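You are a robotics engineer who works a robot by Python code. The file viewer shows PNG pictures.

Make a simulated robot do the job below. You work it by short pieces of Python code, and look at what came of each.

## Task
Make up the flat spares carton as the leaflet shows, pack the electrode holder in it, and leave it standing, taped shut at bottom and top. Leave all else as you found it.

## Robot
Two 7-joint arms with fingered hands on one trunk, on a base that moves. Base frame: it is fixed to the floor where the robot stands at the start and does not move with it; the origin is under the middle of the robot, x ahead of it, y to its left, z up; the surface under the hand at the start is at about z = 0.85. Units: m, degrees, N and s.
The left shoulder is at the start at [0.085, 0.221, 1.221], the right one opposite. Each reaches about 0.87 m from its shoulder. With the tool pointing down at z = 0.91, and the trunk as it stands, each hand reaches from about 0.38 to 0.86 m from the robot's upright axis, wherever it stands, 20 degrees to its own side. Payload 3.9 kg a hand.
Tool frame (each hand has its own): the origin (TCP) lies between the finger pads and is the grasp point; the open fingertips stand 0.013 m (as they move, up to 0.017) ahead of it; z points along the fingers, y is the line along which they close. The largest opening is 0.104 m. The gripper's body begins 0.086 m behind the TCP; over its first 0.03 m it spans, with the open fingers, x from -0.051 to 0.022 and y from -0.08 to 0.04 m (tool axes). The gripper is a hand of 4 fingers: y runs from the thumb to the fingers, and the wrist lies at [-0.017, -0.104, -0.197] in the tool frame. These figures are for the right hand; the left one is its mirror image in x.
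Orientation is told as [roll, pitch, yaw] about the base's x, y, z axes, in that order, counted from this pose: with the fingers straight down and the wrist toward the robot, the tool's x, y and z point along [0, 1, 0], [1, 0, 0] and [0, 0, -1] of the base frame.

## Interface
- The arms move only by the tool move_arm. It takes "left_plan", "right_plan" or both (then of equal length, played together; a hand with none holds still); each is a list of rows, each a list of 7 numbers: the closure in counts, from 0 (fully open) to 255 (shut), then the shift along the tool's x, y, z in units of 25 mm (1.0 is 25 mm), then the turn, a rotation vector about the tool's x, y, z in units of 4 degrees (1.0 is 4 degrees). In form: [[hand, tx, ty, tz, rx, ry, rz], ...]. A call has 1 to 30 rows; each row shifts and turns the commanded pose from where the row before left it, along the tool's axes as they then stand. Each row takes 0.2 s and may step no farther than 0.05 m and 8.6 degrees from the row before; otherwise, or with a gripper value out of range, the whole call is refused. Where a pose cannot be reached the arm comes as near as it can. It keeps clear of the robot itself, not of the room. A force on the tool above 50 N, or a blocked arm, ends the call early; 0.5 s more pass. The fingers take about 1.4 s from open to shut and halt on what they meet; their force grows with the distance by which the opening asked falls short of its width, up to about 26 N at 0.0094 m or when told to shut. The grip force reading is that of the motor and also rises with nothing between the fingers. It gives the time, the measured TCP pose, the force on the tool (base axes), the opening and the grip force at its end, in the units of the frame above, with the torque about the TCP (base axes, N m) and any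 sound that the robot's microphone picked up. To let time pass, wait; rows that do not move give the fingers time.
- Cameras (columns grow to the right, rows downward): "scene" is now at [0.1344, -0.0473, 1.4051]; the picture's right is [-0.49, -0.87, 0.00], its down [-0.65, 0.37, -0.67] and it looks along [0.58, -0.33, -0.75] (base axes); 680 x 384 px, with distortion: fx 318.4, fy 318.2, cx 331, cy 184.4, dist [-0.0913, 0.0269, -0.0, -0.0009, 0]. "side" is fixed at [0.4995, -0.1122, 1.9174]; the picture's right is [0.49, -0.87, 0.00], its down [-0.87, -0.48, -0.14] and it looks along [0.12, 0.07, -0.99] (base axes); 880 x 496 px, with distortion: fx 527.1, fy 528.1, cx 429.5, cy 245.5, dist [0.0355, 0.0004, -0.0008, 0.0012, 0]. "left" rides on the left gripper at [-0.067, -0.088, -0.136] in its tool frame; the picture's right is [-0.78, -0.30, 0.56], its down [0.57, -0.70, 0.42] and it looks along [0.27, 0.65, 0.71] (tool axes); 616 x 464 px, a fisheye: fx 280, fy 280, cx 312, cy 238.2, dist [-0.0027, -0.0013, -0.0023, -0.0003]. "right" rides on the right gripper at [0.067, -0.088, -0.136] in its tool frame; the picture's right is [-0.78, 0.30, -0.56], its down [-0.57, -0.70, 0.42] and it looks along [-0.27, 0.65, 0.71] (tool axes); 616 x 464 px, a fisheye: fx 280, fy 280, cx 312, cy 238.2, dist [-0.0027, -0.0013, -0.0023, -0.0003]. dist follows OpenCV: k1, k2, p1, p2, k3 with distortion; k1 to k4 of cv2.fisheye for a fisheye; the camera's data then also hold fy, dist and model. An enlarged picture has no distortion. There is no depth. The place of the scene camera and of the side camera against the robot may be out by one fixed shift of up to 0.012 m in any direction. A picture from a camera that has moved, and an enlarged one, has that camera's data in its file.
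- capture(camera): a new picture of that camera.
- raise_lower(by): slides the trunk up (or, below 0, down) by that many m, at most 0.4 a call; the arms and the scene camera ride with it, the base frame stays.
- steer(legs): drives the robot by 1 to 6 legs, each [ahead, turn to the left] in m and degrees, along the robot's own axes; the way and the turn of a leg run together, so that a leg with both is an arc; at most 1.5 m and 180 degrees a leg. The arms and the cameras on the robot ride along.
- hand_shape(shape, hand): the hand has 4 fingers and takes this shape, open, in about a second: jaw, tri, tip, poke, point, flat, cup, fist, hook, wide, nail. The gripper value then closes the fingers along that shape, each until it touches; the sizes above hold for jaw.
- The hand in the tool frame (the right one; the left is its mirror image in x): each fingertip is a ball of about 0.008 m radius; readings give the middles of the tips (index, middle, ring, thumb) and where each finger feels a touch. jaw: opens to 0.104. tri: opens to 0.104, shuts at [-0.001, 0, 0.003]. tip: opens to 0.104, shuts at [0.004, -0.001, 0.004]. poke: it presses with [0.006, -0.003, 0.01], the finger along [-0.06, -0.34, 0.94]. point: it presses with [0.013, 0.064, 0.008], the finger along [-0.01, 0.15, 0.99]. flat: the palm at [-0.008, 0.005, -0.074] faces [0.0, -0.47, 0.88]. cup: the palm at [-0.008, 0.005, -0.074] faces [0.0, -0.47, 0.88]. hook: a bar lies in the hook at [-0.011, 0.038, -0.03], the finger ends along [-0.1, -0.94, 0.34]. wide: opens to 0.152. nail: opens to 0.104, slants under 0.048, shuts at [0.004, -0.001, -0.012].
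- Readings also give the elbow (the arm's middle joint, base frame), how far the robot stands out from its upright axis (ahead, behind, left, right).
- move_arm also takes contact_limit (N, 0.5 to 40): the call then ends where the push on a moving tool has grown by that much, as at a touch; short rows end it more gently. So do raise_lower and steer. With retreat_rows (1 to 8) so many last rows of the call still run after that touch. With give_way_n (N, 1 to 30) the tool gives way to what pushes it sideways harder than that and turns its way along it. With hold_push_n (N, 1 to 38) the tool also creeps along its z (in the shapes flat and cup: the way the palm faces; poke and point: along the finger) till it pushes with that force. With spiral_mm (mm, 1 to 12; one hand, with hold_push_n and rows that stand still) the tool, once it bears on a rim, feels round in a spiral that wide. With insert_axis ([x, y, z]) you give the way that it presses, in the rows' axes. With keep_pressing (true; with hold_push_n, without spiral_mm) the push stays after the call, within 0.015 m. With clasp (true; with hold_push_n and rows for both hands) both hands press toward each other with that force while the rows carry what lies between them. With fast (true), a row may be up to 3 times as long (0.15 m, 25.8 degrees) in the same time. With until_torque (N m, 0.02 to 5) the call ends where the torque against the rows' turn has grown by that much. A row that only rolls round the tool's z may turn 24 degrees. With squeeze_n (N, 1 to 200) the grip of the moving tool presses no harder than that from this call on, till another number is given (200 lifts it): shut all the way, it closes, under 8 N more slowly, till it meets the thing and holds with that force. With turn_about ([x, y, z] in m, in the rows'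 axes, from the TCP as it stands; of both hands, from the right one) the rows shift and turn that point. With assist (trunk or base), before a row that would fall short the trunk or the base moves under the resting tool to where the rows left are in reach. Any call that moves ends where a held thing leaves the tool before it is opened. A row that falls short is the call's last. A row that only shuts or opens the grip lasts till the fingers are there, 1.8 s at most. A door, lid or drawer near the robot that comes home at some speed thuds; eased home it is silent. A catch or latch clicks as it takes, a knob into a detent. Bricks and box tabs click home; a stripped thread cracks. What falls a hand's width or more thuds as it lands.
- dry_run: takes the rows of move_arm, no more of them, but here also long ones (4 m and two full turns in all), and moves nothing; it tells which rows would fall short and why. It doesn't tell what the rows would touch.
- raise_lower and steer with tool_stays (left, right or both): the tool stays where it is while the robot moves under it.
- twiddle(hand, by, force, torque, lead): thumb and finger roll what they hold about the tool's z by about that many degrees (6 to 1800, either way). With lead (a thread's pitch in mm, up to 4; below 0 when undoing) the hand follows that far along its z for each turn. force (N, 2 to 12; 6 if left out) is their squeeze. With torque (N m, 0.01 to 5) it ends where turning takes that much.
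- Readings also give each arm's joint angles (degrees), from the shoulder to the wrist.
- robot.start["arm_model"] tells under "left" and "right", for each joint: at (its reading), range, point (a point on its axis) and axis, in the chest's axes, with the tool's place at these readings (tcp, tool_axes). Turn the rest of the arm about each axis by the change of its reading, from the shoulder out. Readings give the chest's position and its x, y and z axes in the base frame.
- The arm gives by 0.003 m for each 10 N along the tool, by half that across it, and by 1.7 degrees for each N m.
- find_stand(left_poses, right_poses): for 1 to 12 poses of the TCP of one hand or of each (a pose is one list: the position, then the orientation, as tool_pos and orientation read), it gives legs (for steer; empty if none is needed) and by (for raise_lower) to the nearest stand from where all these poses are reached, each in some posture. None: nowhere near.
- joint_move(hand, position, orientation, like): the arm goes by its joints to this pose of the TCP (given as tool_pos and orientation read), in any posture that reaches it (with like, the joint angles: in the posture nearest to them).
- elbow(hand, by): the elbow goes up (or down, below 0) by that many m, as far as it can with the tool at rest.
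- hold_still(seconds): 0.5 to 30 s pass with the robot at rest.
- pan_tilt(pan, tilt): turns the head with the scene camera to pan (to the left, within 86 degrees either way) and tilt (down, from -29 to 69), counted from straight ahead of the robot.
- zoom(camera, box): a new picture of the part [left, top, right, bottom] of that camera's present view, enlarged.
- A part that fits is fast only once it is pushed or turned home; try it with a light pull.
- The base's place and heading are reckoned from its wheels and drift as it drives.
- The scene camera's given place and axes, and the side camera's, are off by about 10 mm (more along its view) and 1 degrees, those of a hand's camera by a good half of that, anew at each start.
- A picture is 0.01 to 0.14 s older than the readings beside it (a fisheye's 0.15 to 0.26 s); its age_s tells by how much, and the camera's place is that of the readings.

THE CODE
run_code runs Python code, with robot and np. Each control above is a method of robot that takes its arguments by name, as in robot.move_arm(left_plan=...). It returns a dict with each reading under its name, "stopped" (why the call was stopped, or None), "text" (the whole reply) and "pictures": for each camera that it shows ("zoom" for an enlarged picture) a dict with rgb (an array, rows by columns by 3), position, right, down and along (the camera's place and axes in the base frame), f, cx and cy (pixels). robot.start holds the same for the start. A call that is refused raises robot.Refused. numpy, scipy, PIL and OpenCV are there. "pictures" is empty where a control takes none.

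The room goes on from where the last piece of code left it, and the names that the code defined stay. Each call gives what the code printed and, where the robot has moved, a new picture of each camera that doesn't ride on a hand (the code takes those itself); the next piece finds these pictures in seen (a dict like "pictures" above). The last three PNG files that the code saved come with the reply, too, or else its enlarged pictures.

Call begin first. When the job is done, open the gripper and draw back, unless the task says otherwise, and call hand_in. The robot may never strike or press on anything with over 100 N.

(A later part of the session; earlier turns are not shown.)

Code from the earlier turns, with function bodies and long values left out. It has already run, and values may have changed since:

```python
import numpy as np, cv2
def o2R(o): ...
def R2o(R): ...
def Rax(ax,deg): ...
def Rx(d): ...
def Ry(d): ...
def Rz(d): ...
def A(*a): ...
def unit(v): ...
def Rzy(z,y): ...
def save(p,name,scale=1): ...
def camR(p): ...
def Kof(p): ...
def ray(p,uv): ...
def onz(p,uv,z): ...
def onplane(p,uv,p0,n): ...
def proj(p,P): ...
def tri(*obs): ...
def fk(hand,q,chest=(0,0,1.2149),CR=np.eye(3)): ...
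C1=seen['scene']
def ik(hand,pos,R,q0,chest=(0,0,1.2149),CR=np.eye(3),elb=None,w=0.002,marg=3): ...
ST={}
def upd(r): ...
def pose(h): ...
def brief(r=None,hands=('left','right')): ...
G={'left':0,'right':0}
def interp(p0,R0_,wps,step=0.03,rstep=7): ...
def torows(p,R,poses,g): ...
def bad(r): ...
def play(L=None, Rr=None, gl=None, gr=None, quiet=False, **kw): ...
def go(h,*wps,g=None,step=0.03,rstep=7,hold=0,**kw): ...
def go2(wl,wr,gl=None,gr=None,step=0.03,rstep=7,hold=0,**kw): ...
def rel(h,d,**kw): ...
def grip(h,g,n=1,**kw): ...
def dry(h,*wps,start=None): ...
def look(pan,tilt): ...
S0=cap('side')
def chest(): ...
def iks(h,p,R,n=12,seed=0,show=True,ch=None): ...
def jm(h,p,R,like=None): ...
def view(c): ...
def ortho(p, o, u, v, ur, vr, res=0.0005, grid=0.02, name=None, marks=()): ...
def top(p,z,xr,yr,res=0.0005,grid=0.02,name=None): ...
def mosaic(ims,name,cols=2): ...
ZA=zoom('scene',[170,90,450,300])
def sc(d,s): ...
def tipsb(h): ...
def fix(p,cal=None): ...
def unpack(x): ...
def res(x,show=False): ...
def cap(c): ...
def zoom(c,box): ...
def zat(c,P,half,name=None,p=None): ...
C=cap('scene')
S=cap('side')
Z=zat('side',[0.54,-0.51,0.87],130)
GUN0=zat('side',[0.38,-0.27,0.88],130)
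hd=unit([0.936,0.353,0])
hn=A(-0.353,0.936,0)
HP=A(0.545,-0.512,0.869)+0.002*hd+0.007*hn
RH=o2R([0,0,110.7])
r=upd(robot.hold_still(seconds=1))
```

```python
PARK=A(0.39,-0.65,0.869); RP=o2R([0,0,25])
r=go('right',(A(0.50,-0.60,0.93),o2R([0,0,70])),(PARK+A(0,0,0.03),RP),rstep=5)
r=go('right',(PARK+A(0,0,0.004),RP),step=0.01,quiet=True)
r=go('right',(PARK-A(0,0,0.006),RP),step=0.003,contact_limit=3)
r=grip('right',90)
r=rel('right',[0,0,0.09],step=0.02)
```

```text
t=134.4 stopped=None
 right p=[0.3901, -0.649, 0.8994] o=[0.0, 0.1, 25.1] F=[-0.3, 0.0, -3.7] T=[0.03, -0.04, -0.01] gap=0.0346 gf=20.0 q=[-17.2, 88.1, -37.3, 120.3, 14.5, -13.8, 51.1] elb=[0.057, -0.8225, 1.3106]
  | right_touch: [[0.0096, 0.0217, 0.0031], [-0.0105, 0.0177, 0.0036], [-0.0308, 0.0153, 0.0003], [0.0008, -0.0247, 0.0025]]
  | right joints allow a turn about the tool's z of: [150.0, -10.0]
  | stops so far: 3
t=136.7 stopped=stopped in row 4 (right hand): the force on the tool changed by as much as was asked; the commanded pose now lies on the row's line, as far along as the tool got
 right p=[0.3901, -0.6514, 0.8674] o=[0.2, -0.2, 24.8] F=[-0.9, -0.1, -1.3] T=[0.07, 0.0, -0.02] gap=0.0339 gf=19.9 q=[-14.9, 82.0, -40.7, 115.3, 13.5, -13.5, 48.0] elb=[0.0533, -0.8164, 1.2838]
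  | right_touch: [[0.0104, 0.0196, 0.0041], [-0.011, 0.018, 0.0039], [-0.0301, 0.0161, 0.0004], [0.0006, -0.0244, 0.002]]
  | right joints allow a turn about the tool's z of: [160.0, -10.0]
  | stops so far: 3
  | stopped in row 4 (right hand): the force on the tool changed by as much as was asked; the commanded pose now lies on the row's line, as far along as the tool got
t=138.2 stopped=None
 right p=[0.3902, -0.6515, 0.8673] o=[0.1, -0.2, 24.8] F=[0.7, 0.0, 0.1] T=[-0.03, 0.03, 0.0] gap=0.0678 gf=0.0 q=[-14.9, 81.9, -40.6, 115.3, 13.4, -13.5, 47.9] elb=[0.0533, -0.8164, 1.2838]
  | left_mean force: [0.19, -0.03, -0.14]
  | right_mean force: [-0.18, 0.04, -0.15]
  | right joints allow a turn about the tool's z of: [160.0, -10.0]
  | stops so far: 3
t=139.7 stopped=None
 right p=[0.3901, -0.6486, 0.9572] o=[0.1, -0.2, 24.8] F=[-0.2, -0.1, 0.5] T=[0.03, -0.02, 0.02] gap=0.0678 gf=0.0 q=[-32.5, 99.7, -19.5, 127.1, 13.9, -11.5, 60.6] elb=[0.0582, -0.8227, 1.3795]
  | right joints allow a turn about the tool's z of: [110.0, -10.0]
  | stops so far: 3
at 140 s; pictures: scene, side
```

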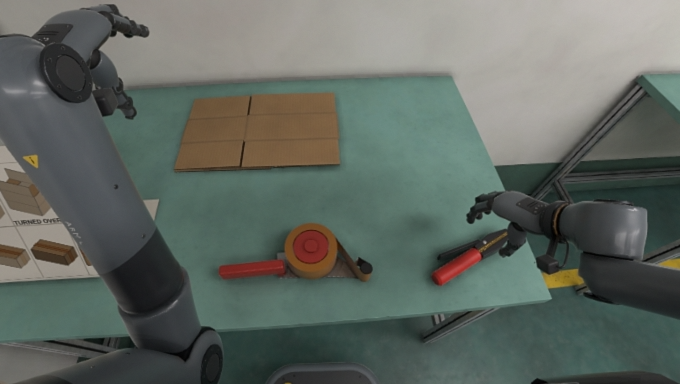

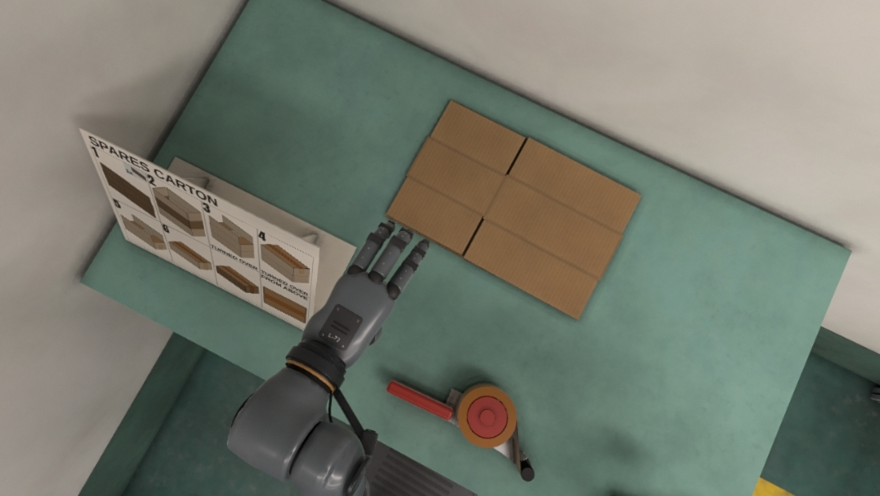

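```python
r=go('right',(A(0.5,-0.55,1.05),o2R([0,-10,40])),(A(0.52,-0.34,1.12),Rzy([0.0,0.6,-0.8],[0,0.8,0.6])),g=0)
def shape(h,s):
    r=upd(robot.hand_shape(shape=s,hand=h)); G[h]=0; return r
look(0,45)
SH={}; ims=[]
for s,g in [('jaw',0),('jaw',255),('wide',0),('flat',0),('cup',0),('hook',0),('hook',255),('fist',0),('point',0)]:
    if g==0: shape('right',s)
    else: upd(robot.move_arm(right_plan=[[g,0,0,0,0,0,0]])); G['right']=g
    upd(robot.hold_still(seconds=0.5))
    SH[(s,g)]=np.array(ST['right_fingertips']); print(s,g,ST['right_fingertips'],ST['right_finger_gap'])
    p,R=pose('right'); Z=zat('scene',p-0.04*R[:,2],190)
    im=ortho(Z,p,R[:,1],-R[:,2],(-0.14,0.14),(-0.03,0.2),0.0006,0.02); cv2.putText(im,s+str(g),(350,370),0,0.7,(255,255,255),2); ims.append(im)
mosaic(ims,'a.png',3)
shape('right','jaw')
```

```text
t=143.2 stopped=None
 right p=[0.521, -0.3416, 1.1198] o=[0.0, -36.6, 90.0] F=[0.4, 0.1, 0.1] T=[-0.01, 0.0, 0.0] gap=0.1028 gf=0.1 q=[38.6, 56.4, -38.2, 104.5, 129.8, -51.1, -65.5] elb=[0.2503, -0.7435, 1.2372]
  | right joints allow a turn about the tool's z of: [30.0, -140.0]
  | stops so far: 3
jaw 0 [[0.0117, 0.0556, 0.0052], [-0.0107, 0.0601, 0.0035], [-0.0348, 0.0595, 0.0004], [-0.0006, -0.0595, 0.0005]] 0.1028
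jaw 255 [[0.0072, 0.0034, 0.0033], [-0.0108, 0.003, 0.0024], [-0.0303, 0.0039, 0.0014], [-0.0008, -0.0037, 0.0022]] 0.0
wide 0 [[0.0152, 0.0815, -0.0144], [-0.0115, 0.0846, -0.0137], [-0.0372, 0.0844, -0.0159], [0.0007, -0.0839, -0.0141]] 0.1512
flat 0 [[0.0164, 0.0944, -0.0234], [-0.0112, 0.1044, -0.0183], [-0.0392, 0.0963, -0.0243], [0.0423, 0.056, -0.0479]] 0.0961
cup 0 [[0.0168, 0.0983, -0.0274], [-0.0104, 0.1082, -0.0245], [-0.0385, 0.0999, -0.0282], [0.0539, 0.0397, -0.035]] 0.0571
hook 0 [[0.0096, 0.034, -0.0155], [-0.0102, 0.0378, -0.0102], [-0.0329, 0.032, -0.0151], [0.0501, 0.0483, -0.0414]] 0.0401
hook 255 [[0.0088, 0.0034, -0.0553], [-0.0113, 0.003, -0.0519], [-0.0308, 0.0003, -0.0559], [0.0399, 0.052, -0.0429]] 0.0001
fist 0 [[0.0074, -0.005, -0.0541], [-0.0109, -0.0071, -0.0562], [-0.0301, -0.0104, -0.0609], [0.0219, 0.0171, -0.0189]] 0.0001
point 0 [[0.0134, 0.0635, 0.0002], [-0.0113, -0.0068, -0.0559], [-0.03, -0.0097, -0.0608], [0.0174, 0.0296, -0.0253]] 0.0001
at 165 s; pictures: scene, side, a.png
```

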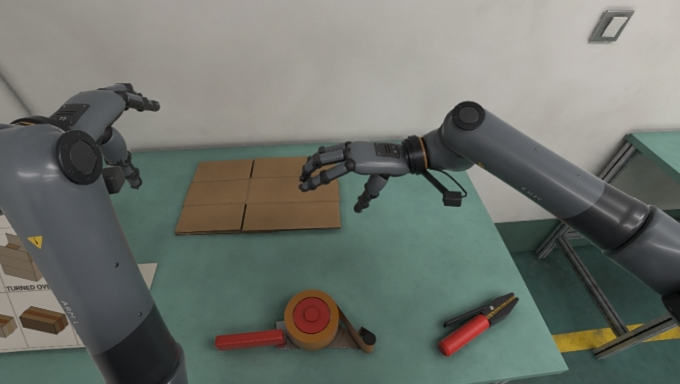

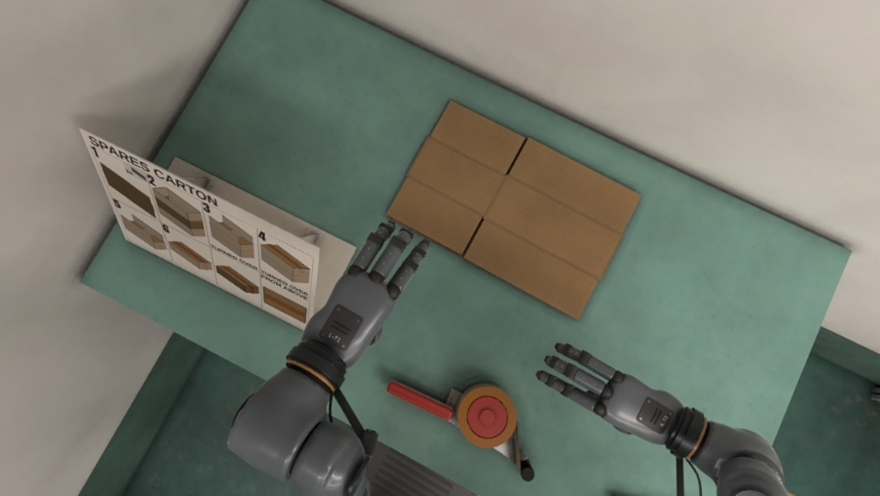

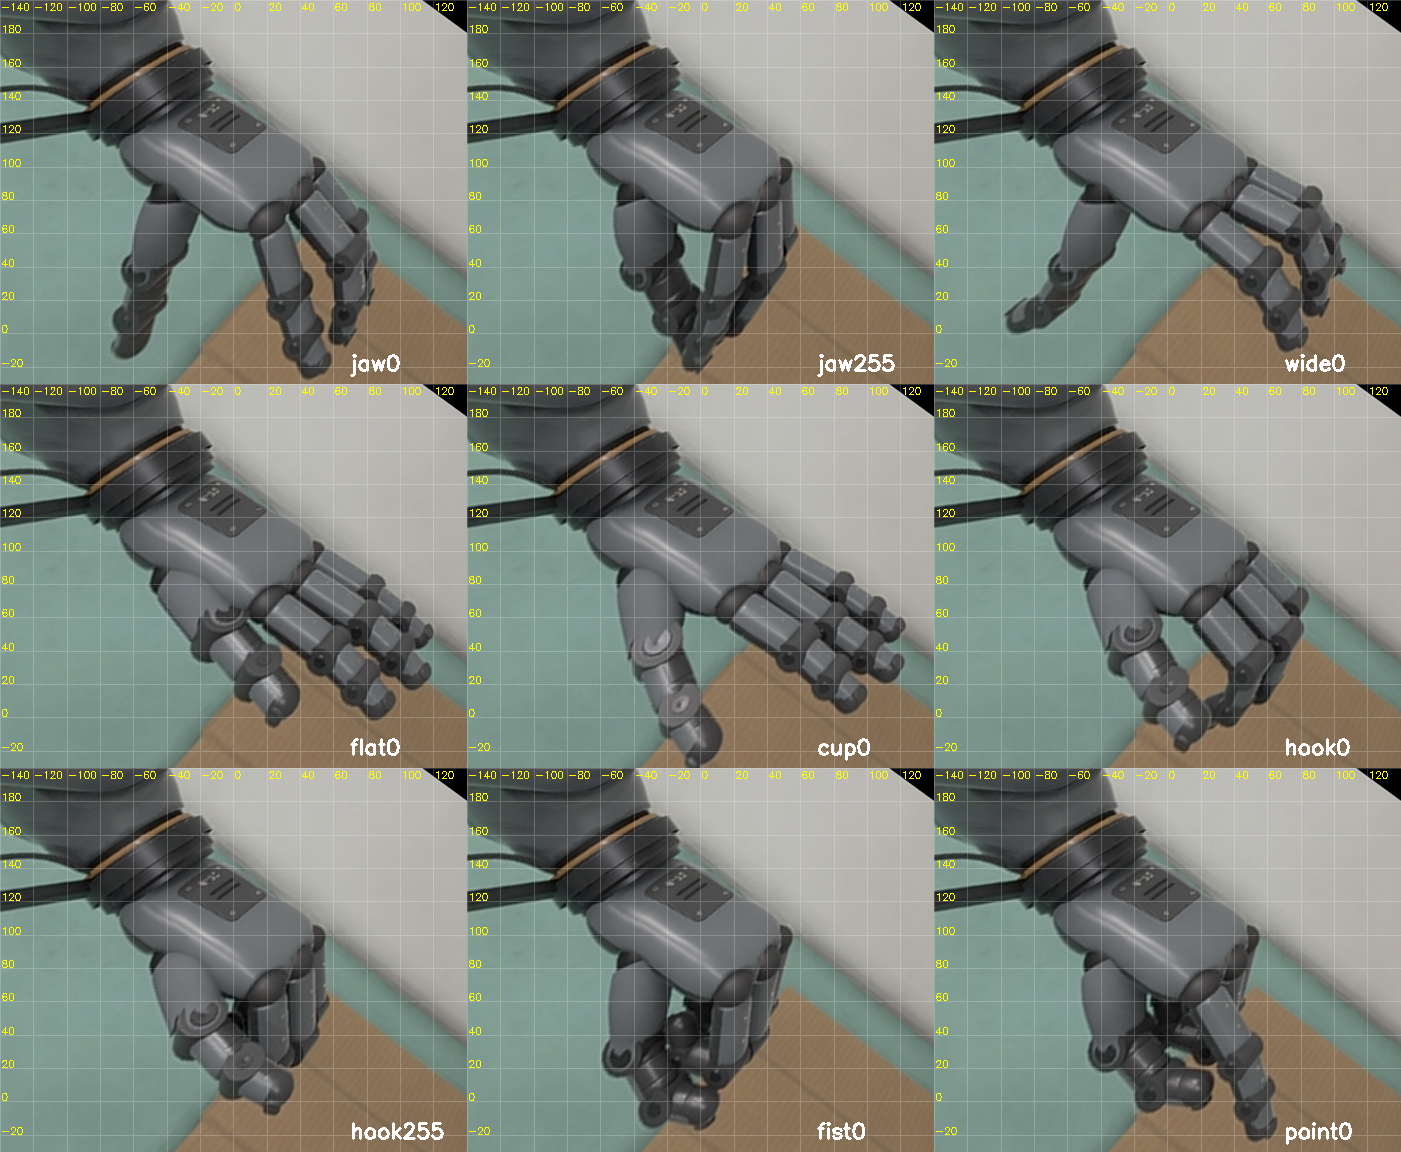

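```python
look(0,52)
Rs=o2R([0,0,30])
dry('right',(A(0.72,-0.26,0.98),Rs),(A(0.765,-0.2,0.9),Rs),(A(0.765,-0.2,0.87),Rs),(A(0.60,-0.425,0.87),Rs))
r=go('right',(A(0.72,-0.26,0.98),Rs),(A(0.765,-0.2,0.89),Rs),g=0)
r=go('right',(A(0.765,-0.2,0.862),Rs),step=0.003,contact_limit=3)
print(tipsb('right'))
r=upd(robot.hold_still(seconds=0.6)); brief(r,['right'])
```

```text
13 rows: right hand would fall short: row 6, 7, 8, 9 (row 6: the arm is stretched; short by 0.013 m and 0.0 degrees; another posture of the arm reaches the last pose; with assist the robot looks for a place from which the rows are in reach)
right fingertips at the last pose, as now bent (base frame): [[0.644, -0.384, 0.866], [0.656, -0.403, 0.865], [0.668, -0.424, 0.868], [0.547, -0.454, 0.869]]
t=171.4 stopped=None
 right p=[0.735, -0.2366, 0.947] o=[0.4, 0.3, 30.4] F=[-0.6, -0.7, -0.9] T=[0.03, -0.02, 0.0] gap=0.0944 gf=0.1 q=[74.7, -2.6, -83.7, 20.9, 80.5, -33.4, 12.2] elb=[0.3448, -0.4307, 1.2564]
  | right hand out of reach, approached as far as the arm can: row 12 (row 12: the arm is stretched; short by 0.014 m and 0.0 degrees)
  | right joints allow a turn about the tool's z of: [20.0, 0.0]
  | stops so far: 3
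t=172.6 stopped=None
 right p=[0.7339, -0.2354, 0.9415] o=[0.3, 0.2, 30.3] F=[0.4, 0.1, 0.5] T=[0.0, 0.03, 0.02] gap=0.0944 gf=0.0 q=[76.6, -1.6, -95.4, 23.0, 90.0, -30.5, 15.2] elb=[0.3473, -0.4324, 1.2613]
  | right hand out of reach, approached as far as the arm can: row 3 (row 3: the arm is stretched; short by 0.005 m and 0.0 degrees)
  | right joints allow a turn about the tool's z of: [0.0, 0.0]
  | stops so far: 3
[[ 0.7787 -0.1953  0.9385]
 [ 0.7917 -0.214   0.9376]
 [ 0.8039 -0.2353  0.94  ]
 [ 0.6813 -0.2652  0.9401]]
t=173.4 stopped=None
 right p=[0.7335, -0.2351, 0.9417] o=[0.3, 0.2, 30.3] F=[0.4, 0.3, 0.0] T=[0.01, -0.05, -0.02] gap=0.0944 gf=0.1 q=[76.6, -1.6, -95.3, 23.0, 90.0, -30.5, 15.1] elb=[0.3473, -0.4324, 1.2613]
  | left_mean force: [0.33, 0.06, 0.26]
  | right_mean force: [0.01, 0.17, -0.02]
  | stops so far: 3
at 174 s; pictures: scene, side
```

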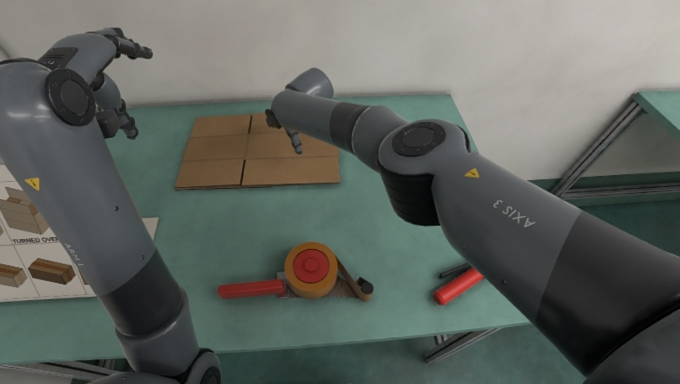

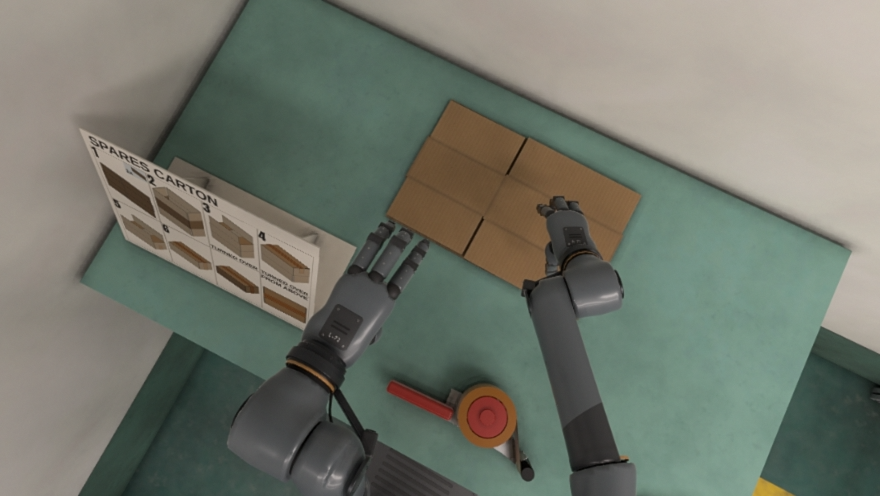

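```python
class Short(Exception): pass
def check(plans):
    n=len(next(iter(plans.values())))
    if n>30:
        k=int(np.ceil(n/30)); new={}
        for h,P in plans.items():
            idx=list(range(n-1,-1,-k))[::-1]; new[h]=[P[i] for i in idx]
        plans=new
    r=robot.dry_run(**{h+'_plan':torows(*pose(h),P,G[h]) for h,P in plans.items()})
    if 'every row is in reach' not in r['text']: raise Short(r['text'].split('\n')[0])
def play(L=None,Rr=None,gl=None,gr=None,quiet=False,nocheck=False,strict=True,**kw):
    n=max(len(L or []),len(Rr or [])); plans={}; PP={}
    for h,P,g in(('left',L,gl),('right',Rr,gr)):
        if P is None: continue
        P=list(P)+[P[-1]]*(n-len(P)); PP[h]=P
        if g is None: g=G[h]
        plans[h+'_plan']=torows(*pose(h),P,g)
    if not nocheck: check(PP)
    for h in PP: G[h]=plans[h+'_plan'][-1][0]
    for i in range(0,n,30):
        r=upd(robot.move_arm(**{k:v[i:i+30] for k,v in plans.items()},**kw))
        if bad(r): break
    if not quiet or bad(r): brief(r,[k[:-5] for k in plans])
    if strict and bad(r) and not('changed by as much' in (r.get('stopped') or '')): raise Short('stopped')
    return r
_brief=brief
def brief(r=None,hands=('left','right')):
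    r=dict(r or ST); r['text']='\n'.join(l for l in r['text'].split('\n') if not(l.startswith(('stops so far','stopped in')) or 'joints allow' in l))
    _brief(r,hands)
r=go('right',(A(0.62,-0.45,1.05),o2R([0,-10,30])),(A(0.55,-0.62,1.08),o2R([0,-15,30])))
r=go('left',(A(0.62,-0.13,1.15),o2R([0,-15,0])),(A(0.70,-0.15,1.0),o2R([0,0,0])))
r=upd(robot.raise_lower(by=-0.04)); 
Rs=o2R([0,0,0])
dry('left',(A(0.74,-0.16,0.9),Rs),(A(0.74,-0.16,0.87),Rs),(A(0.575,-0.385,0.87),Rs))
```

```text
t=179.8 stopped=None
 right p=[0.547, -0.6179, 1.0817] o=[-0.1, -15.0, 29.7] F=[0.5, 0.1, -0.5] T=[-0.01, -0.02, 0.04] gap=0.0944 gf=0.0 q=[58.1, 102.6, -92.1, 119.6, 22.1, -0.7, 64.3] elb=[0.1327, -0.8119, 1.4067]
t=183.2 stopped=None
 left p=[0.6974, -0.1494, 1.0004] o=[-0.2, -0.3, 0.0] F=[-0.5, -1.1, 0.2] T=[-0.04, 0.01, 0.02] gap=0.1037 gf=0.1 q=[33.1, 11.9, -17.7, 78.3, 6.9, -70.9, 25.6] elb=[0.2633, -0.0571, 1.1196]
8 rows: every row is in reach
left fingertips at the last pose, as now bent (base frame): [[0.633, -0.397, 0.866], [0.634, -0.374, 0.865], [0.634, -0.35, 0.869], [0.514, -0.385, 0.868]]
at 185 s; pictures: scene, side
```

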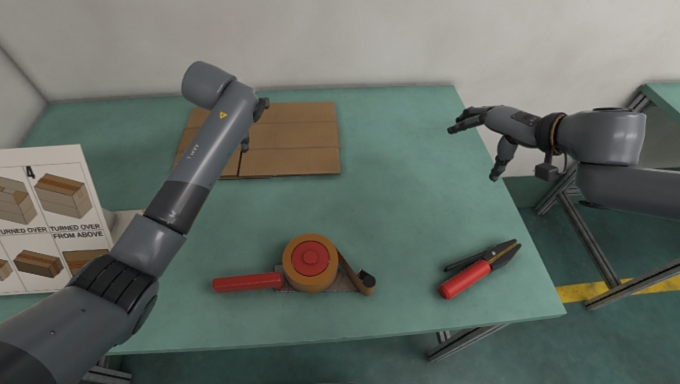

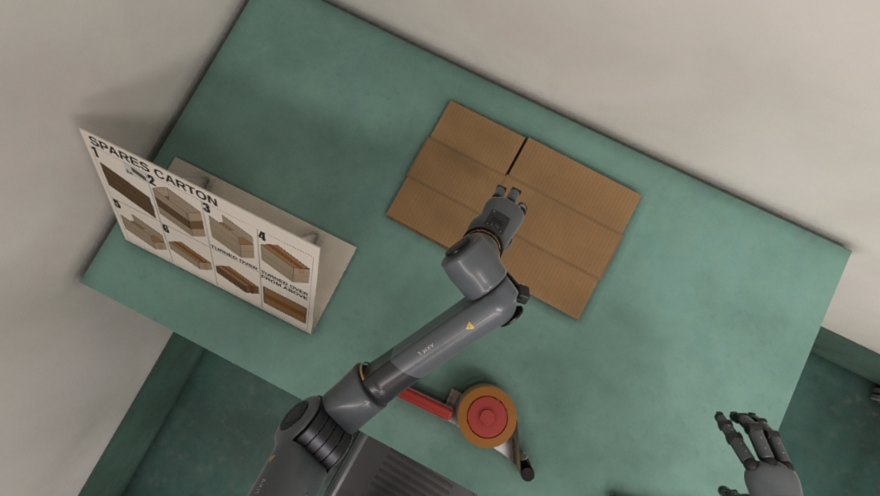

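```python
r=go('left',(A(0.735,-0.16,0.89),Rs))
r=go('left',(A(0.735,-0.16,0.862),Rs),step=0.003,contact_limit=3)
r=upd(robot.move_arm(left_plan=[[0,0,0,0,0,0,0]]*4,hold_push_n=4)); brief(r,['left'])
p,R=pose('left')
r=go('left',(p+A(-0.03,-0.04,0),R),step=0.008,hold_push_n=4)
```

```text
t=188.4 stopped=None
 left p=[0.7348, -0.16, 0.8881] o=[0.0, 0.4, 0.0] F=[0.6, 0.9, -0.8] T=[-0.01, -0.01, 0.03] gap=0.1037 gf=0.1 q=[41.0, 12.3, -26.3, 55.7, 11.5, -55.0, 30.7] elb=[0.2919, -0.0653, 1.1074]
t=190.7 stopped=stopped in row 7 (left hand): the force on the tool changed by as much as was asked; the commanded pose now lies on the row's line, as far along as the tool got
 left p=[0.7346, -0.1604, 0.8764] o=[0.0, -0.1, 0.1] F=[0.6, 0.1, 1.1] T=[0.0, -0.08, 0.01] gap=0.1036 gf=0.1 q=[40.7, 11.7, -26.7, 53.8, 10.5, -52.5, 31.3] elb=[0.2927, -0.0701, 1.1007]
  | left_touch: [-, [0.0115, 0.0626, 0.0123], -, -]
t=191.9 stopped=None
 left p=[0.7348, -0.1605, 0.876] o=[0.0, -0.2, 0.1] F=[-0.9, 1.1, 3.2] T=[0.04, -0.17, 0.08] gap=0.1037 gf=0.1 q=[40.7, 11.7, -26.7, 53.5, 10.4, -52.1, 31.4] elb=[0.2927, -0.0701, 1.1007]
  | left_mean force: [-0.5, 0.61, 2.45]
  | left_touch: [-, [0.0113, 0.0622, 0.0115], -, -]
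  | right_mean force: [-0.2, 0.19, -0.02]
t=194.3 stopped=None
 left p=[0.706, -0.1985, 0.8756] o=[0.1, -0.7, 0.1] F=[1.1, 1.7, 4.6] T=[0.06, -0.33, 0.06] gap=0.1043 gf=0.0 q=[35.3, 9.4, -28.3, 62.3, 4.0, -56.5, 36.3] elb=[0.2684, -0.0763, 1.0846]
  | left_touch: [-, [0.012, 0.0628, 0.0121], -, -]
at 195 s; pictures: scene, side
```

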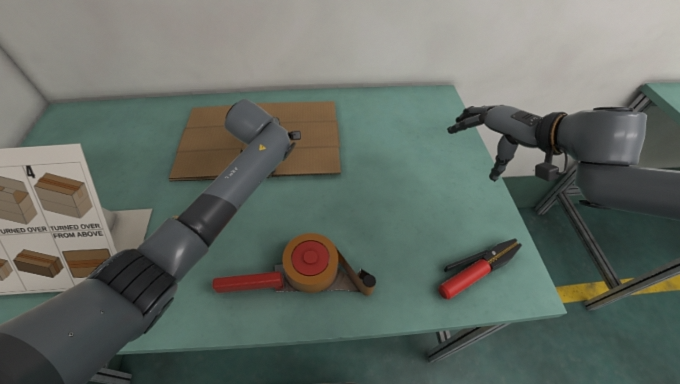

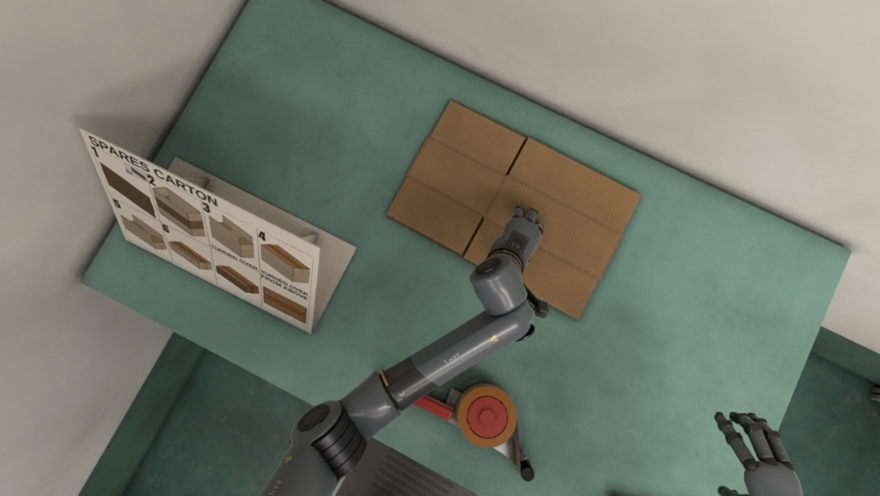

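```python
r=go('left',(A(0.68,-0.18,0.98),Rs),(A(0.62,-0.14,1.08),o2R([0,-15,0])))
Rv=o2R([0,0,120])
o=iks('right',[0.42,-0.55,1.02],Rv,n=6)
r=go('right',(A(0.5,-0.58,1.05),o2R([0,0,80])),(A(0.42,-0.55,1.02),Rv))
upd(robot.hold_still(seconds=0.5)); V=cap('right'); save(V,'a.png')
ortho(V,[0,-0.314,0],[-1,0,0],[0,0,1],(-0.45,0.25),(0.6,1.3),0.001,0.05,'b.png')
```

```text
t=199.5 stopped=None
 left p=[0.6215, -0.1404, 1.0778] o=[-0.2, -14.2, 0.0] F=[-0.4, 0.0, -0.5] T=[0.01, 0.02, 0.0] gap=0.1042 gf=0.0 q=[20.3, 21.8, -20.4, 114.6, 3.4, -79.0, 32.5] elb=[0.2067, -0.0009, 1.0606]
  marg 26 [ 23.  71. -24. 117. 111. -89. -78.] elb [ 0.17 -0.8   1.22]
  marg 18 [ 17.  62. -15. 117. 104. -97. -75.] elb [ 0.17 -0.78  1.18]
  marg 3 [  14.   45.   -5.  117.   93. -112.  -73.] elb [ 0.17 -0.73  1.11]
  marg 3 [  14.   45.   -5.  117.   93. -112.  -73.] elb [ 0.17 -0.73  1.11]
  marg 3 [  14.   45.   -5.  117.   93. -112.  -73.] elb [ 0.17 -0.73  1.11]
t=204.3 stopped=None
 right p=[0.4219, -0.5503, 1.0199] o=[-0.2, 0.1, 120.2] F=[-0.5, -0.7, -0.4] T=[-0.03, -0.02, 0.04] gap=0.0944 gf=0.0 q=[91.9, 84.7, -121.6, 101.9, -35.7, 62.7, 61.6] elb=[0.226, -0.7771, 1.3904]
at 206 s; pictures: scene, side, a.png, b.png
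```

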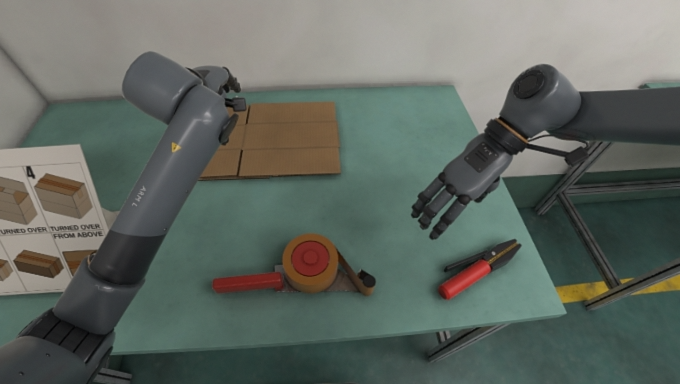

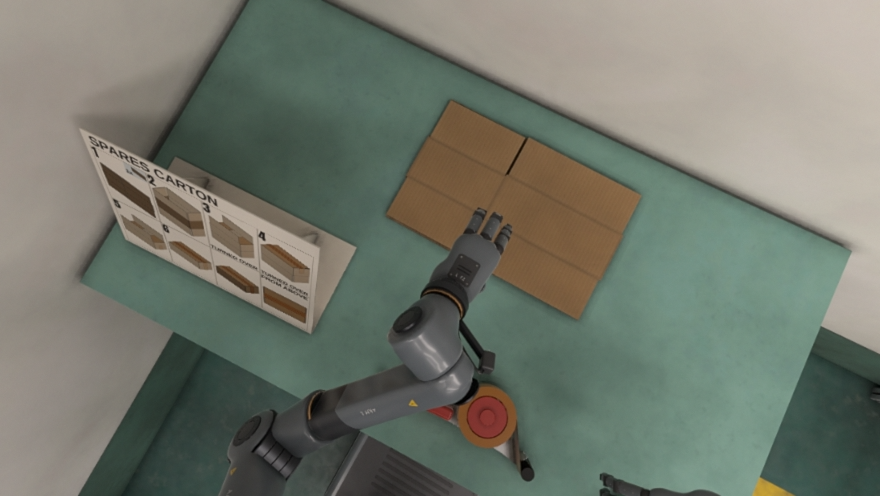

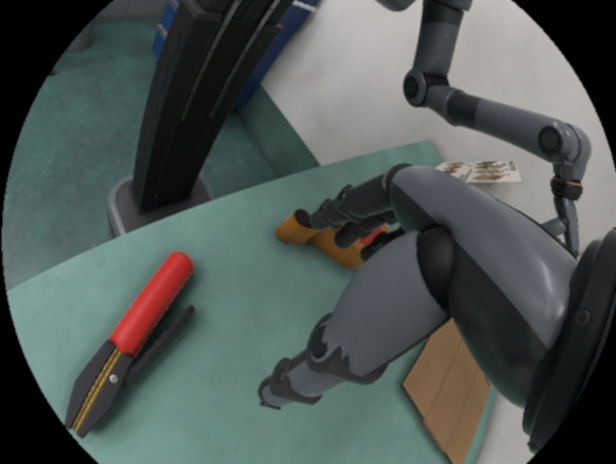

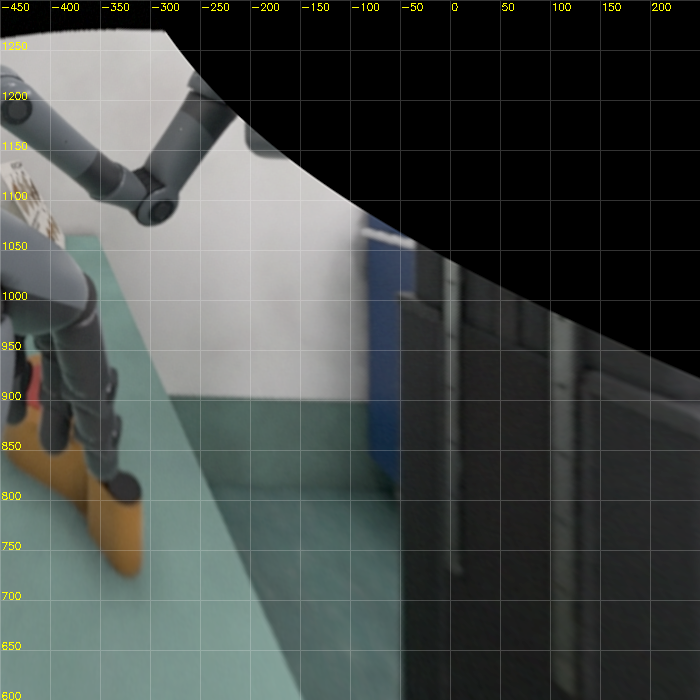

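```python
r=go('right',(A(0.52,-0.62,1.10),o2R([0,0,80])))
r=jm('right',[0.55,-0.68,1.15],o2R([0,-15,20]),[13,70,-30,120,15,-45,60])
r=upd(robot.raise_lower(by=0.05))
r=go('left',(A(0.68,-0.17,1.05),o2R([0,0,0])))
r=upd(robot.steer(legs=[[0.13,0]])); brief(r); print(ST['robot x, y, heading'])
Rs=o2R([0,7,0])
dry('left',(A(0.885,-0.165,0.93),Rs),(A(0.885,-0.165,0.872),Rs))
C=cap('scene'); print(onz(C,[(200,200)],0.86))
```

```text
t=209.5 stopped=None
 right p=[0.5197, -0.619, 1.1009] o=[0.2, 0.0, 79.9] F=[0.6, -0.7, -0.2] T=[0.0, -0.01, 0.01] gap=0.0944 gf=0.1 q=[96.2, 91.6, -118.9, 90.7, -27.8, 58.8, 87.0] elb=[0.1962, -0.7854, 1.4023]
t=213.9 stopped=None
 right p=[0.5497, -0.6811, 1.1497] o=[-0.2, -14.9, 20.1] F=[-1.3, -0.8, 0.2] T=[-0.03, 0.0, 0.04] gap=0.0944 gf=0.0 q=[-7.1, 73.5, 14.2, 123.0, 73.3, -53.1, 8.0] elb=[0.0789, -0.8125, 1.2257]
t=217.0 stopped=None
 left p=[0.6795, -0.1709, 1.0512] o=[0.3, -0.1, -0.2] F=[-0.3, -1.0, 0.6] T=[0.02, 0.01, -0.01] gap=0.1042 gf=0.0 q=[33.8, 16.6, -23.6, 87.5, 10.4, -78.3, 31.9] elb=[0.2657, -0.0363, 1.1376]
t=218.9 stopped=None
 left p=[0.8063, -0.1704, 1.0499] o=[0.2, -0.2, -0.1] F=[0.4, -0.1, -0.2] T=[0.0, 0.01, -0.02] gap=0.1042 gf=0.0 q=[33.7, 16.6, -23.6, 87.6, 10.3, -78.1, 31.9] elb=[0.3905, -0.0341, 1.1384]
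 right p=[0.6794, -0.6794, 1.1989] o=[-0.1, -14.8, 20.1] F=[0.1, 0.5, 0.1] T=[0.01, -0.01, 0.03] gap=0.0944 gf=0.0 q=[-7.0, 73.1, 14.2, 122.9, 73.1, -53.4, 7.7] elb=[0.2032, -0.8135, 1.2753]
[0.1288, -0.3107, 0.4]
4 rows: left hand would fall short: row 4 (row 4: the arm is stretched; short by 0.035 m and 0.0 degrees; the last pose is in reach with the trunk moved by -0.05 m; with assist the robot looks for a place from which the rows are in reach)
left fingertips at the last pose, as now bent (base frame): [[0.942, -0.176, 0.862], [0.943, -0.153, 0.861], [0.943, -0.129, 0.865], [0.824, -0.164, 0.879]]
[ 0.7277 -0.0085  0.86  ]
at 220 s; pictures: scene, side
```

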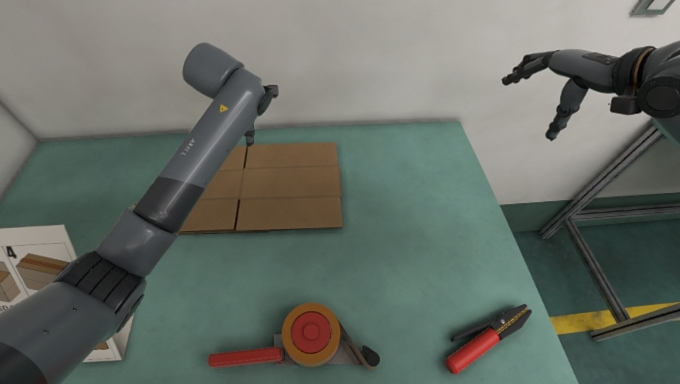

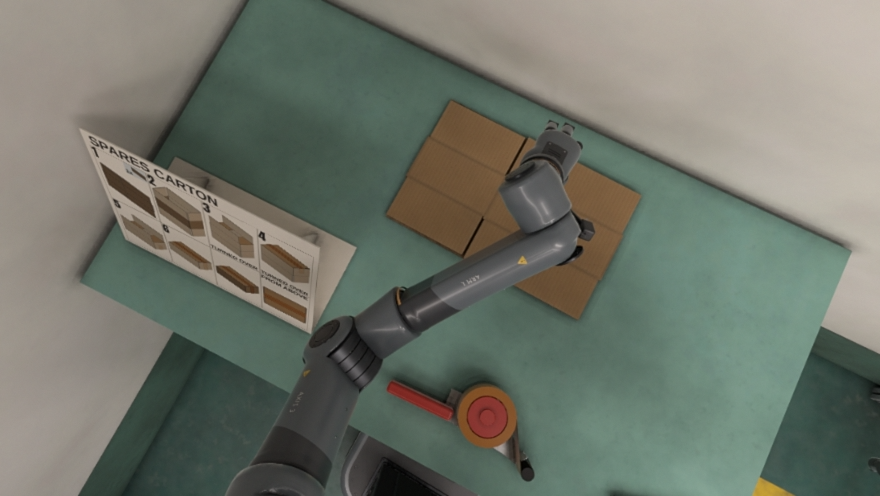

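```python
Rs=o2R([0,7,0])
r=go('left',(A(0.877,-0.165,0.98),Rs))
r=upd(robot.raise_lower(by=-0.07)); brief(r,['left'])
r=go('left',(A(0.877,-0.165,0.88),Rs))
r=go('left',(A(0.877,-0.165,0.862),Rs),step=0.003,contact_limit=3)
print(tipsb('left'))
p,R=pose('left')
r=go('left',(p+A(0,0,0.002),R),(p+A(-0.04,-0.008,0.002),R),step=0.006)
```

```text
t=223.8 stopped=None
 left p=[0.8765, -0.1655, 0.9783] o=[0.3, 6.9, 0.0] F=[0.5, 0.2, -0.1] T=[0.04, 0.01, 0.0] gap=0.1042 gf=0.1 q=[51.7, 11.5, -25.6, 47.0, 19.3, -62.6, 26.3] elb=[0.4539, -0.0801, 1.2014]
t=225.4 stopped=None
 left p=[0.878, -0.1651, 0.9105] o=[0.3, 6.9, 0.0] F=[0.9, 0.8, 0.2] T=[-0.04, -0.02, -0.01] gap=0.1042 gf=0.0 q=[51.8, 11.7, -25.9, 47.1, 19.6, -62.7, 26.5] elb=[0.4557, -0.0822, 1.1288]
t=226.8 stopped=None
 left p=[0.8766, -0.1642, 0.8788] o=[-0.3, 6.9, -0.2] F=[1.2, 0.5, -0.2] T=[0.02, 0.01, 0.01] gap=0.1042 gf=0.2 q=[52.3, 10.2, -26.8, 40.8, 20.2, -57.0, 26.0] elb=[0.4535, -0.0903, 1.1284]
t=229.0 stopped=stopped in row 6 (left hand): the force on the tool changed by as much as was asked; the commanded pose now lies on the row's line, as far along as the tool got
 left p=[0.8768, -0.1644, 0.8701] o=[-0.1, 6.9, -0.1] F=[0.2, -0.4, 1.6] T=[0.0, -0.1, -0.03] gap=0.1043 gf=0.2 q=[52.9, 9.5, -27.3, 38.1, 20.2, -55.2, 26.2] elb=[0.4534, -0.0935, 1.1321]
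  | left_touch: [-, [0.0109, 0.0637, 0.0119], -, -]
[[ 0.9353 -0.1762  0.8598]
 [ 0.936  -0.1534  0.8589]
 [ 0.9365 -0.1294  0.8623]
 [ 0.8174 -0.1645  0.8764]]
t=231.4 stopped=None
 left p=[0.8356, -0.1729, 0.8713] o=[-0.1, 7.0, -0.1] F=[0.7, -0.5, 0.4] T=[-0.01, -0.01, 0.03] gap=0.1043 gf=0.0 q=[41.5, 12.8, -28.0, 59.2, 15.9, -64.0, 30.9] elb=[0.4203, -0.0661, 1.0886]
  | left_touch: [[-0.0118, 0.051, 0.0034], -, [0.0349, 0.0534, 0.0016], -]
at 232 s; pictures: scene, side
```

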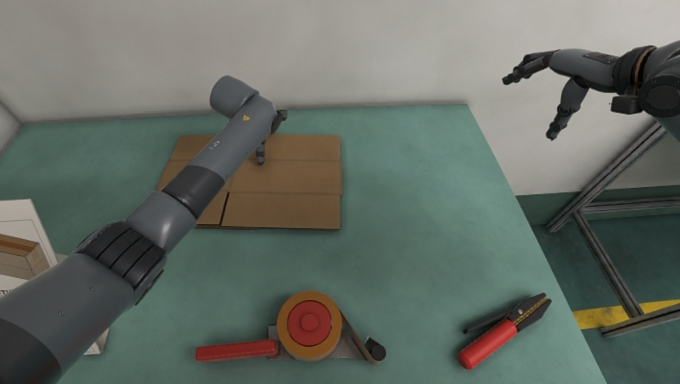

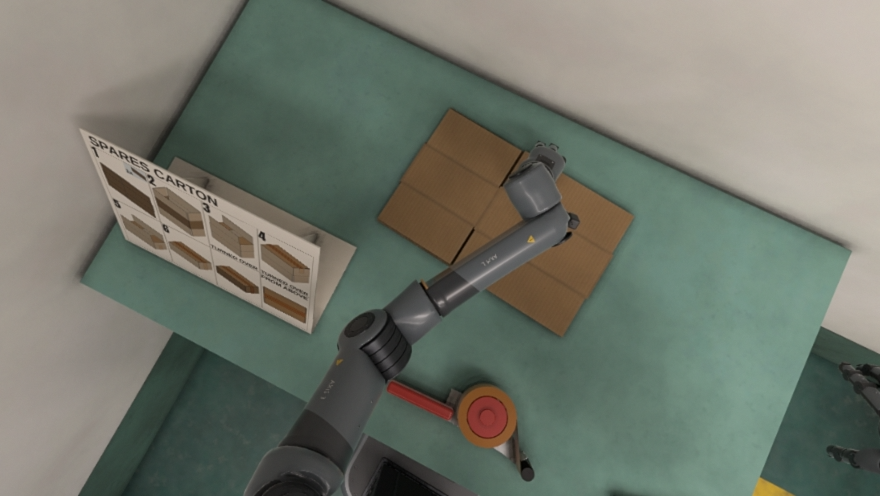

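```python
S=cap('side'); print(onz(S,[(451,108),(633,215),(562,337),(378,217)],0.861))
p,R=pose('left')
r=go('left',(p+A(-0.004,-0.003,0),Rz(4)@R),step=0.003,rstep=1.5)
r=upd(robot.steer(legs=[[-0.11,0]],contact_limit=8)); brief(r,['left']); print(ST['robot x, y, heading'])
```

```text
[[ 0.8937  0.0584  0.861 ]
 [ 0.8784 -0.3686  0.861 ]
 [ 0.595  -0.3584  0.861 ]
 [ 0.6217  0.0736  0.861 ]]
t=235.9 stopped=None
 left p=[0.8323, -0.1764, 0.8704] o=[-0.1, 7.1, 4.0] F=[0.7, -0.3, 0.2] T=[0.02, 0.02, -0.05] gap=0.1016 gf=0.0 q=[40.7, 11.9, -28.0, 60.0, 12.7, -65.6, 35.9] elb=[0.4145, -0.0672, 1.0831]
  | left_touch: [-, -, [0.0364, 0.0527, 0.0015], -]
t=240.4 stopped=None
 left p=[0.7227, -0.1771, 0.8733] o=[-0.1, 7.1, 4.0] F=[1.0, -0.6, 0.5] T=[-0.03, -0.05, -0.03] gap=0.1016 gf=0.1 q=[40.7, 11.9, -28.0, 60.2, 12.7, -65.6, 35.9] elb=[0.3049, -0.069, 1.0842]
  | left_touch: [-, -, [0.0359, 0.0539, 0.0018], -]
[0.0189, -0.315, 0.3]
at 241 s; pictures: scene, side
```

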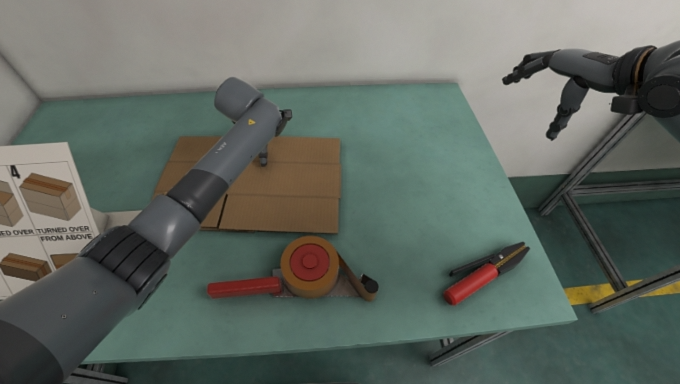

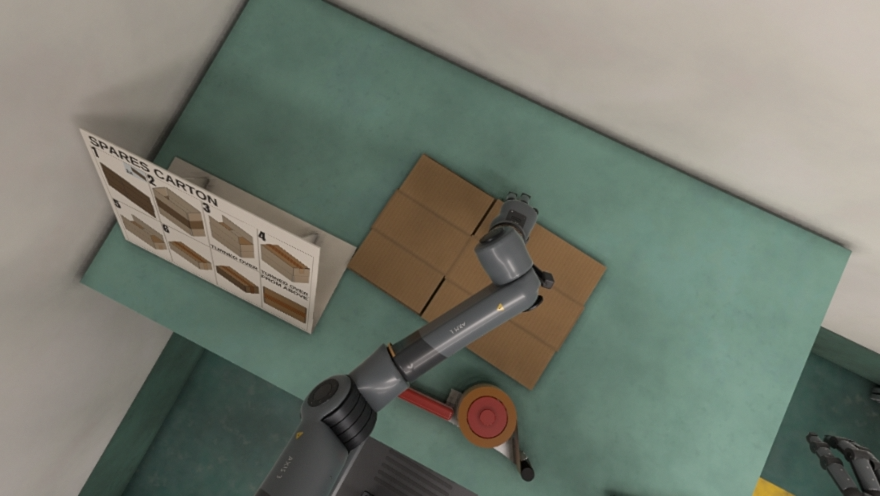

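```python
LEAF=np.array([[0.357+(0.507-0.357)*t-0.03*s/0.44*0.9,0.073+s,0.853+(1.116-0.853)*t] for t in np.linspace(0,1,14) for s in np.linspace(0,0.44,16)]+[[x,0.08,0.86] for x in np.linspace(0.36,0.55,6)]+[[0.53,0.15,z] for z in np.linspace(0.86,1.0,5)])
def segd(P,a,b):
    t=np.clip(((P-a)@(b-a))/((b-a)@(b-a)),0,1); return np.linalg.norm(P-(a+t[:,None]*(b-a)),axis=1).min()
def links(h,q=None):
    t,R,pts=fk(h,q if q is not None else ST[h+'_joint angles'],*chest())
    s=1 if h=='right' else -1
    return [(pts[1],pts[3],0.07),(pts[3],pts[5],0.065),(pts[5],t+R@A(-0.01*s,0,-0.09),0.06),(t+R@A(0.067*s,-0.088,-0.136),t+R@A(0.03*s,-0.08,-0.14),0.025)]
def leafclear(q=None): return [round(segd(LEAF,a,b)-r_,3) for a,b,r_ in links('left',q)]
def goL(*wps,n=3,step=0.03,rstep=7,minc=0.03,**kw):
    P=interp(*pose('left'),wps,step,rstep); check({'left':P})
    for i in range(0,len(P),n):
        r=play(L=P[i:i+n],quiet=True,**kw); c=leafclear()
        if min(c)<minc: print('near leaflet',c); brief(r,['left']); raise Short('leaflet')
        if bad(r): break
    brief(r,['left']); print('clear',c); return r
print(leafclear())
S=cap('side'); print(onz(S,[(424,154),(607,269),(532,390),(349,265)],0.861))
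r=goL((pose('left')[0]+A(0.01,0,0.06),None))
r=upd(robot.raise_lower(by=0.08))
Rs=o2R([0,7,85])
iks('left',A(0.665,0.03,0.872),Rs,n=6)
r=goL((A(0.68,-0.1,0.98),o2R([0,5,50])),(A(0.665,0.0,0.93),Rs))
```

```text
[np.float64(0.143), np.float64(0.12), np.float64(0.217), np.float64(0.313)]
[[ 0.7812  0.0582  0.861 ]
 [ 0.7564 -0.3735  0.861 ]
 [ 0.4777 -0.355   0.861 ]
 [ 0.5094  0.0745  0.861 ]]
t=244.8 stopped=None
 left p=[0.7322, -0.1753, 0.9323] o=[-0.1, 7.1, 4.1] F=[0.6, -0.2, -0.2] T=[-0.02, -0.01, 0.0] gap=0.1016 gf=0.1 q=[43.9, 13.1, -25.4, 65.1, 14.3, -73.5, 34.4] elb=[0.3175, -0.0638, 1.0966]
clear [np.float64(0.137), np.float64(0.119), np.float64(0.22), np.float64(0.305)]
  marg 35 [ 44.  29. -54.  49.  30. -80. 116.] elb [0.31 0.   1.19]
  marg 35 [ 39.  13. -17.  40.  -5. -80. 102.] elb [ 0.3  -0.06  1.16]
  marg 35 [ 39.  14. -20.  41.  -3. -80. 103.] elb [ 0.3  -0.05  1.16]
  marg 35 [ 39.  16. -23.  41.   0. -80. 104.] elb [ 0.3  -0.05  1.16]
  marg 32 [ 40.   9.  -5.  38. -16. -78.  98.] elb [ 0.31 -0.07  1.16]
t=254.7 stopped=None
 left p=[0.6633, -0.0001, 0.9315] o=[0.3, 7.1, 84.8] F=[-0.2, -0.2, -0.4] T=[-0.03, 0.01, 0.02] gap=0.1016 gf=0.1 q=[37.0, 11.6, -13.1, 54.3, -9.3, -92.1, 98.4] elb=[0.2956, -0.0588, 1.1533]
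clear [np.float64(0.173), np.float64(0.081), np.float64(0.118), np.float64(0.205)]
at 255 s; pictures: scene, side
```

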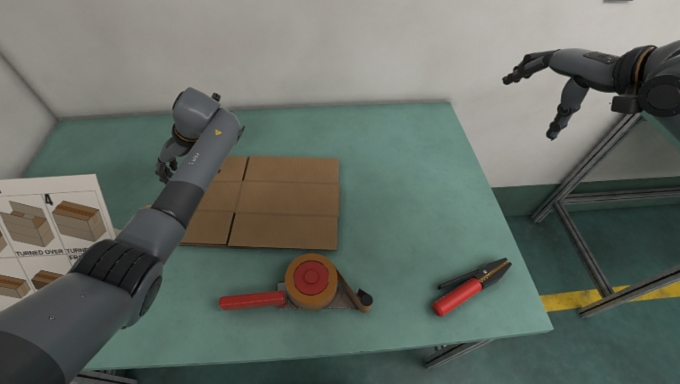

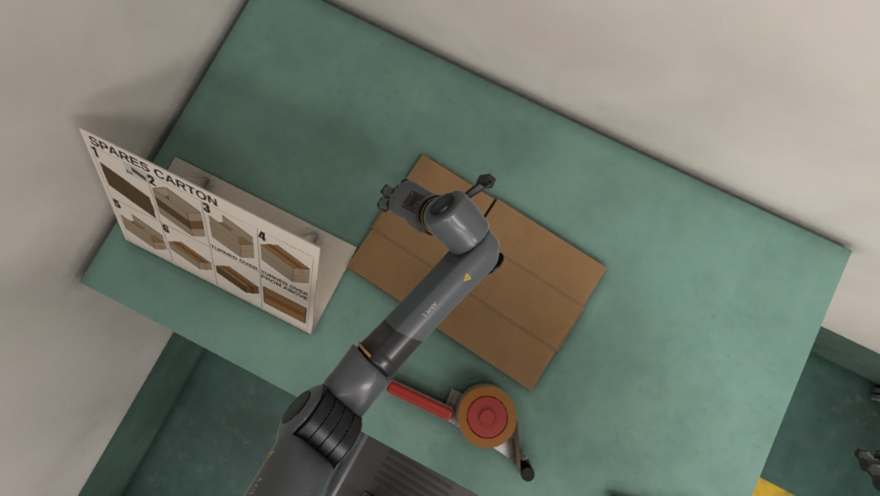

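```python
Rs=o2R([0,7,90])
r=goL((A(0.655,0.03,0.90),Rs),(A(0.655,0.03,0.88),Rs),step=0.015)
r=go('left',(A(0.655,0.03,0.862),Rs),step=0.003,contact_limit=3)
p,R=pose('left'); z=p[2]+0.002
r=go('left',(A(0.655,0.03,z),Rs),(A(0.655,-0.06,z),Rs),step=0.008)
save(cap('side'),'a.png')
r=goL((A(0.652,-0.215,z),Rs),step=0.01,n=8)
```

```text
t=259.7 stopped=None
 left p=[0.6552, 0.0291, 0.879] o=[-0.1, 6.7, 90.1] F=[-0.2, 0.0, 0.0] T=[0.0, 0.0, 0.01] gap=0.1016 gf=0.0 q=[37.8, 11.8, -13.0, 43.1, -9.1, -84.1, 104.6] elb=[0.2969, -0.0593, 1.1571]
clear [np.float64(0.172), np.float64(0.063), np.float64(0.09), np.float64(0.2)]
t=262.0 stopped=stopped in row 6 (left hand): the force on the tool changed by as much as was asked; the commanded pose now lies on the row's line, as far along as the tool got
 left p=[0.653, 0.0301, 0.8689] o=[-0.1, 6.7, 90.0] F=[0.5, -0.5, 0.2] T=[-0.01, 0.0, -0.02] gap=0.1014 gf=0.2 q=[38.1, 11.6, -13.3, 40.9, -9.0, -82.2, 105.1] elb=[0.2988, -0.0618, 1.1574]
  | left_touch: [-, [0.0123, 0.0617, 0.0125], -, -]
t=265.5 stopped=None
 left p=[0.6536, -0.0594, 0.8711] o=[0.0, 7.0, 90.1] F=[-0.3, 2.8, 0.9] T=[0.09, 0.04, -0.02] gap=0.1018 gf=0.1 q=[40.2, 3.9, -15.7, 40.0, -11.7, -86.4, 111.4] elb=[0.3014, -0.1032, 1.1603]
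  | left_touch: [-, [0.012, 0.0557, 0.0078], -, -]
t=271.5 stopped=None
 left p=[0.6513, -0.2131, 0.8745] o=[0.1, 6.3, 89.5] F=[-0.8, 3.3, 6.6] T=[0.41, 0.11, -0.05] gap=0.1014 gf=0.0 q=[59.7, -7.9, -54.1, 14.4, 25.8, -82.5, 129.6] elb=[0.3316, -0.198, 1.223]
  | left_touch: [-, [0.0131, 0.0599, 0.0114], -, -]
clear [np.float64(0.269), np.float64(0.252), np.float64(0.255), np.float64(0.377)]
at 272 s; pictures: scene, side, a.png
```

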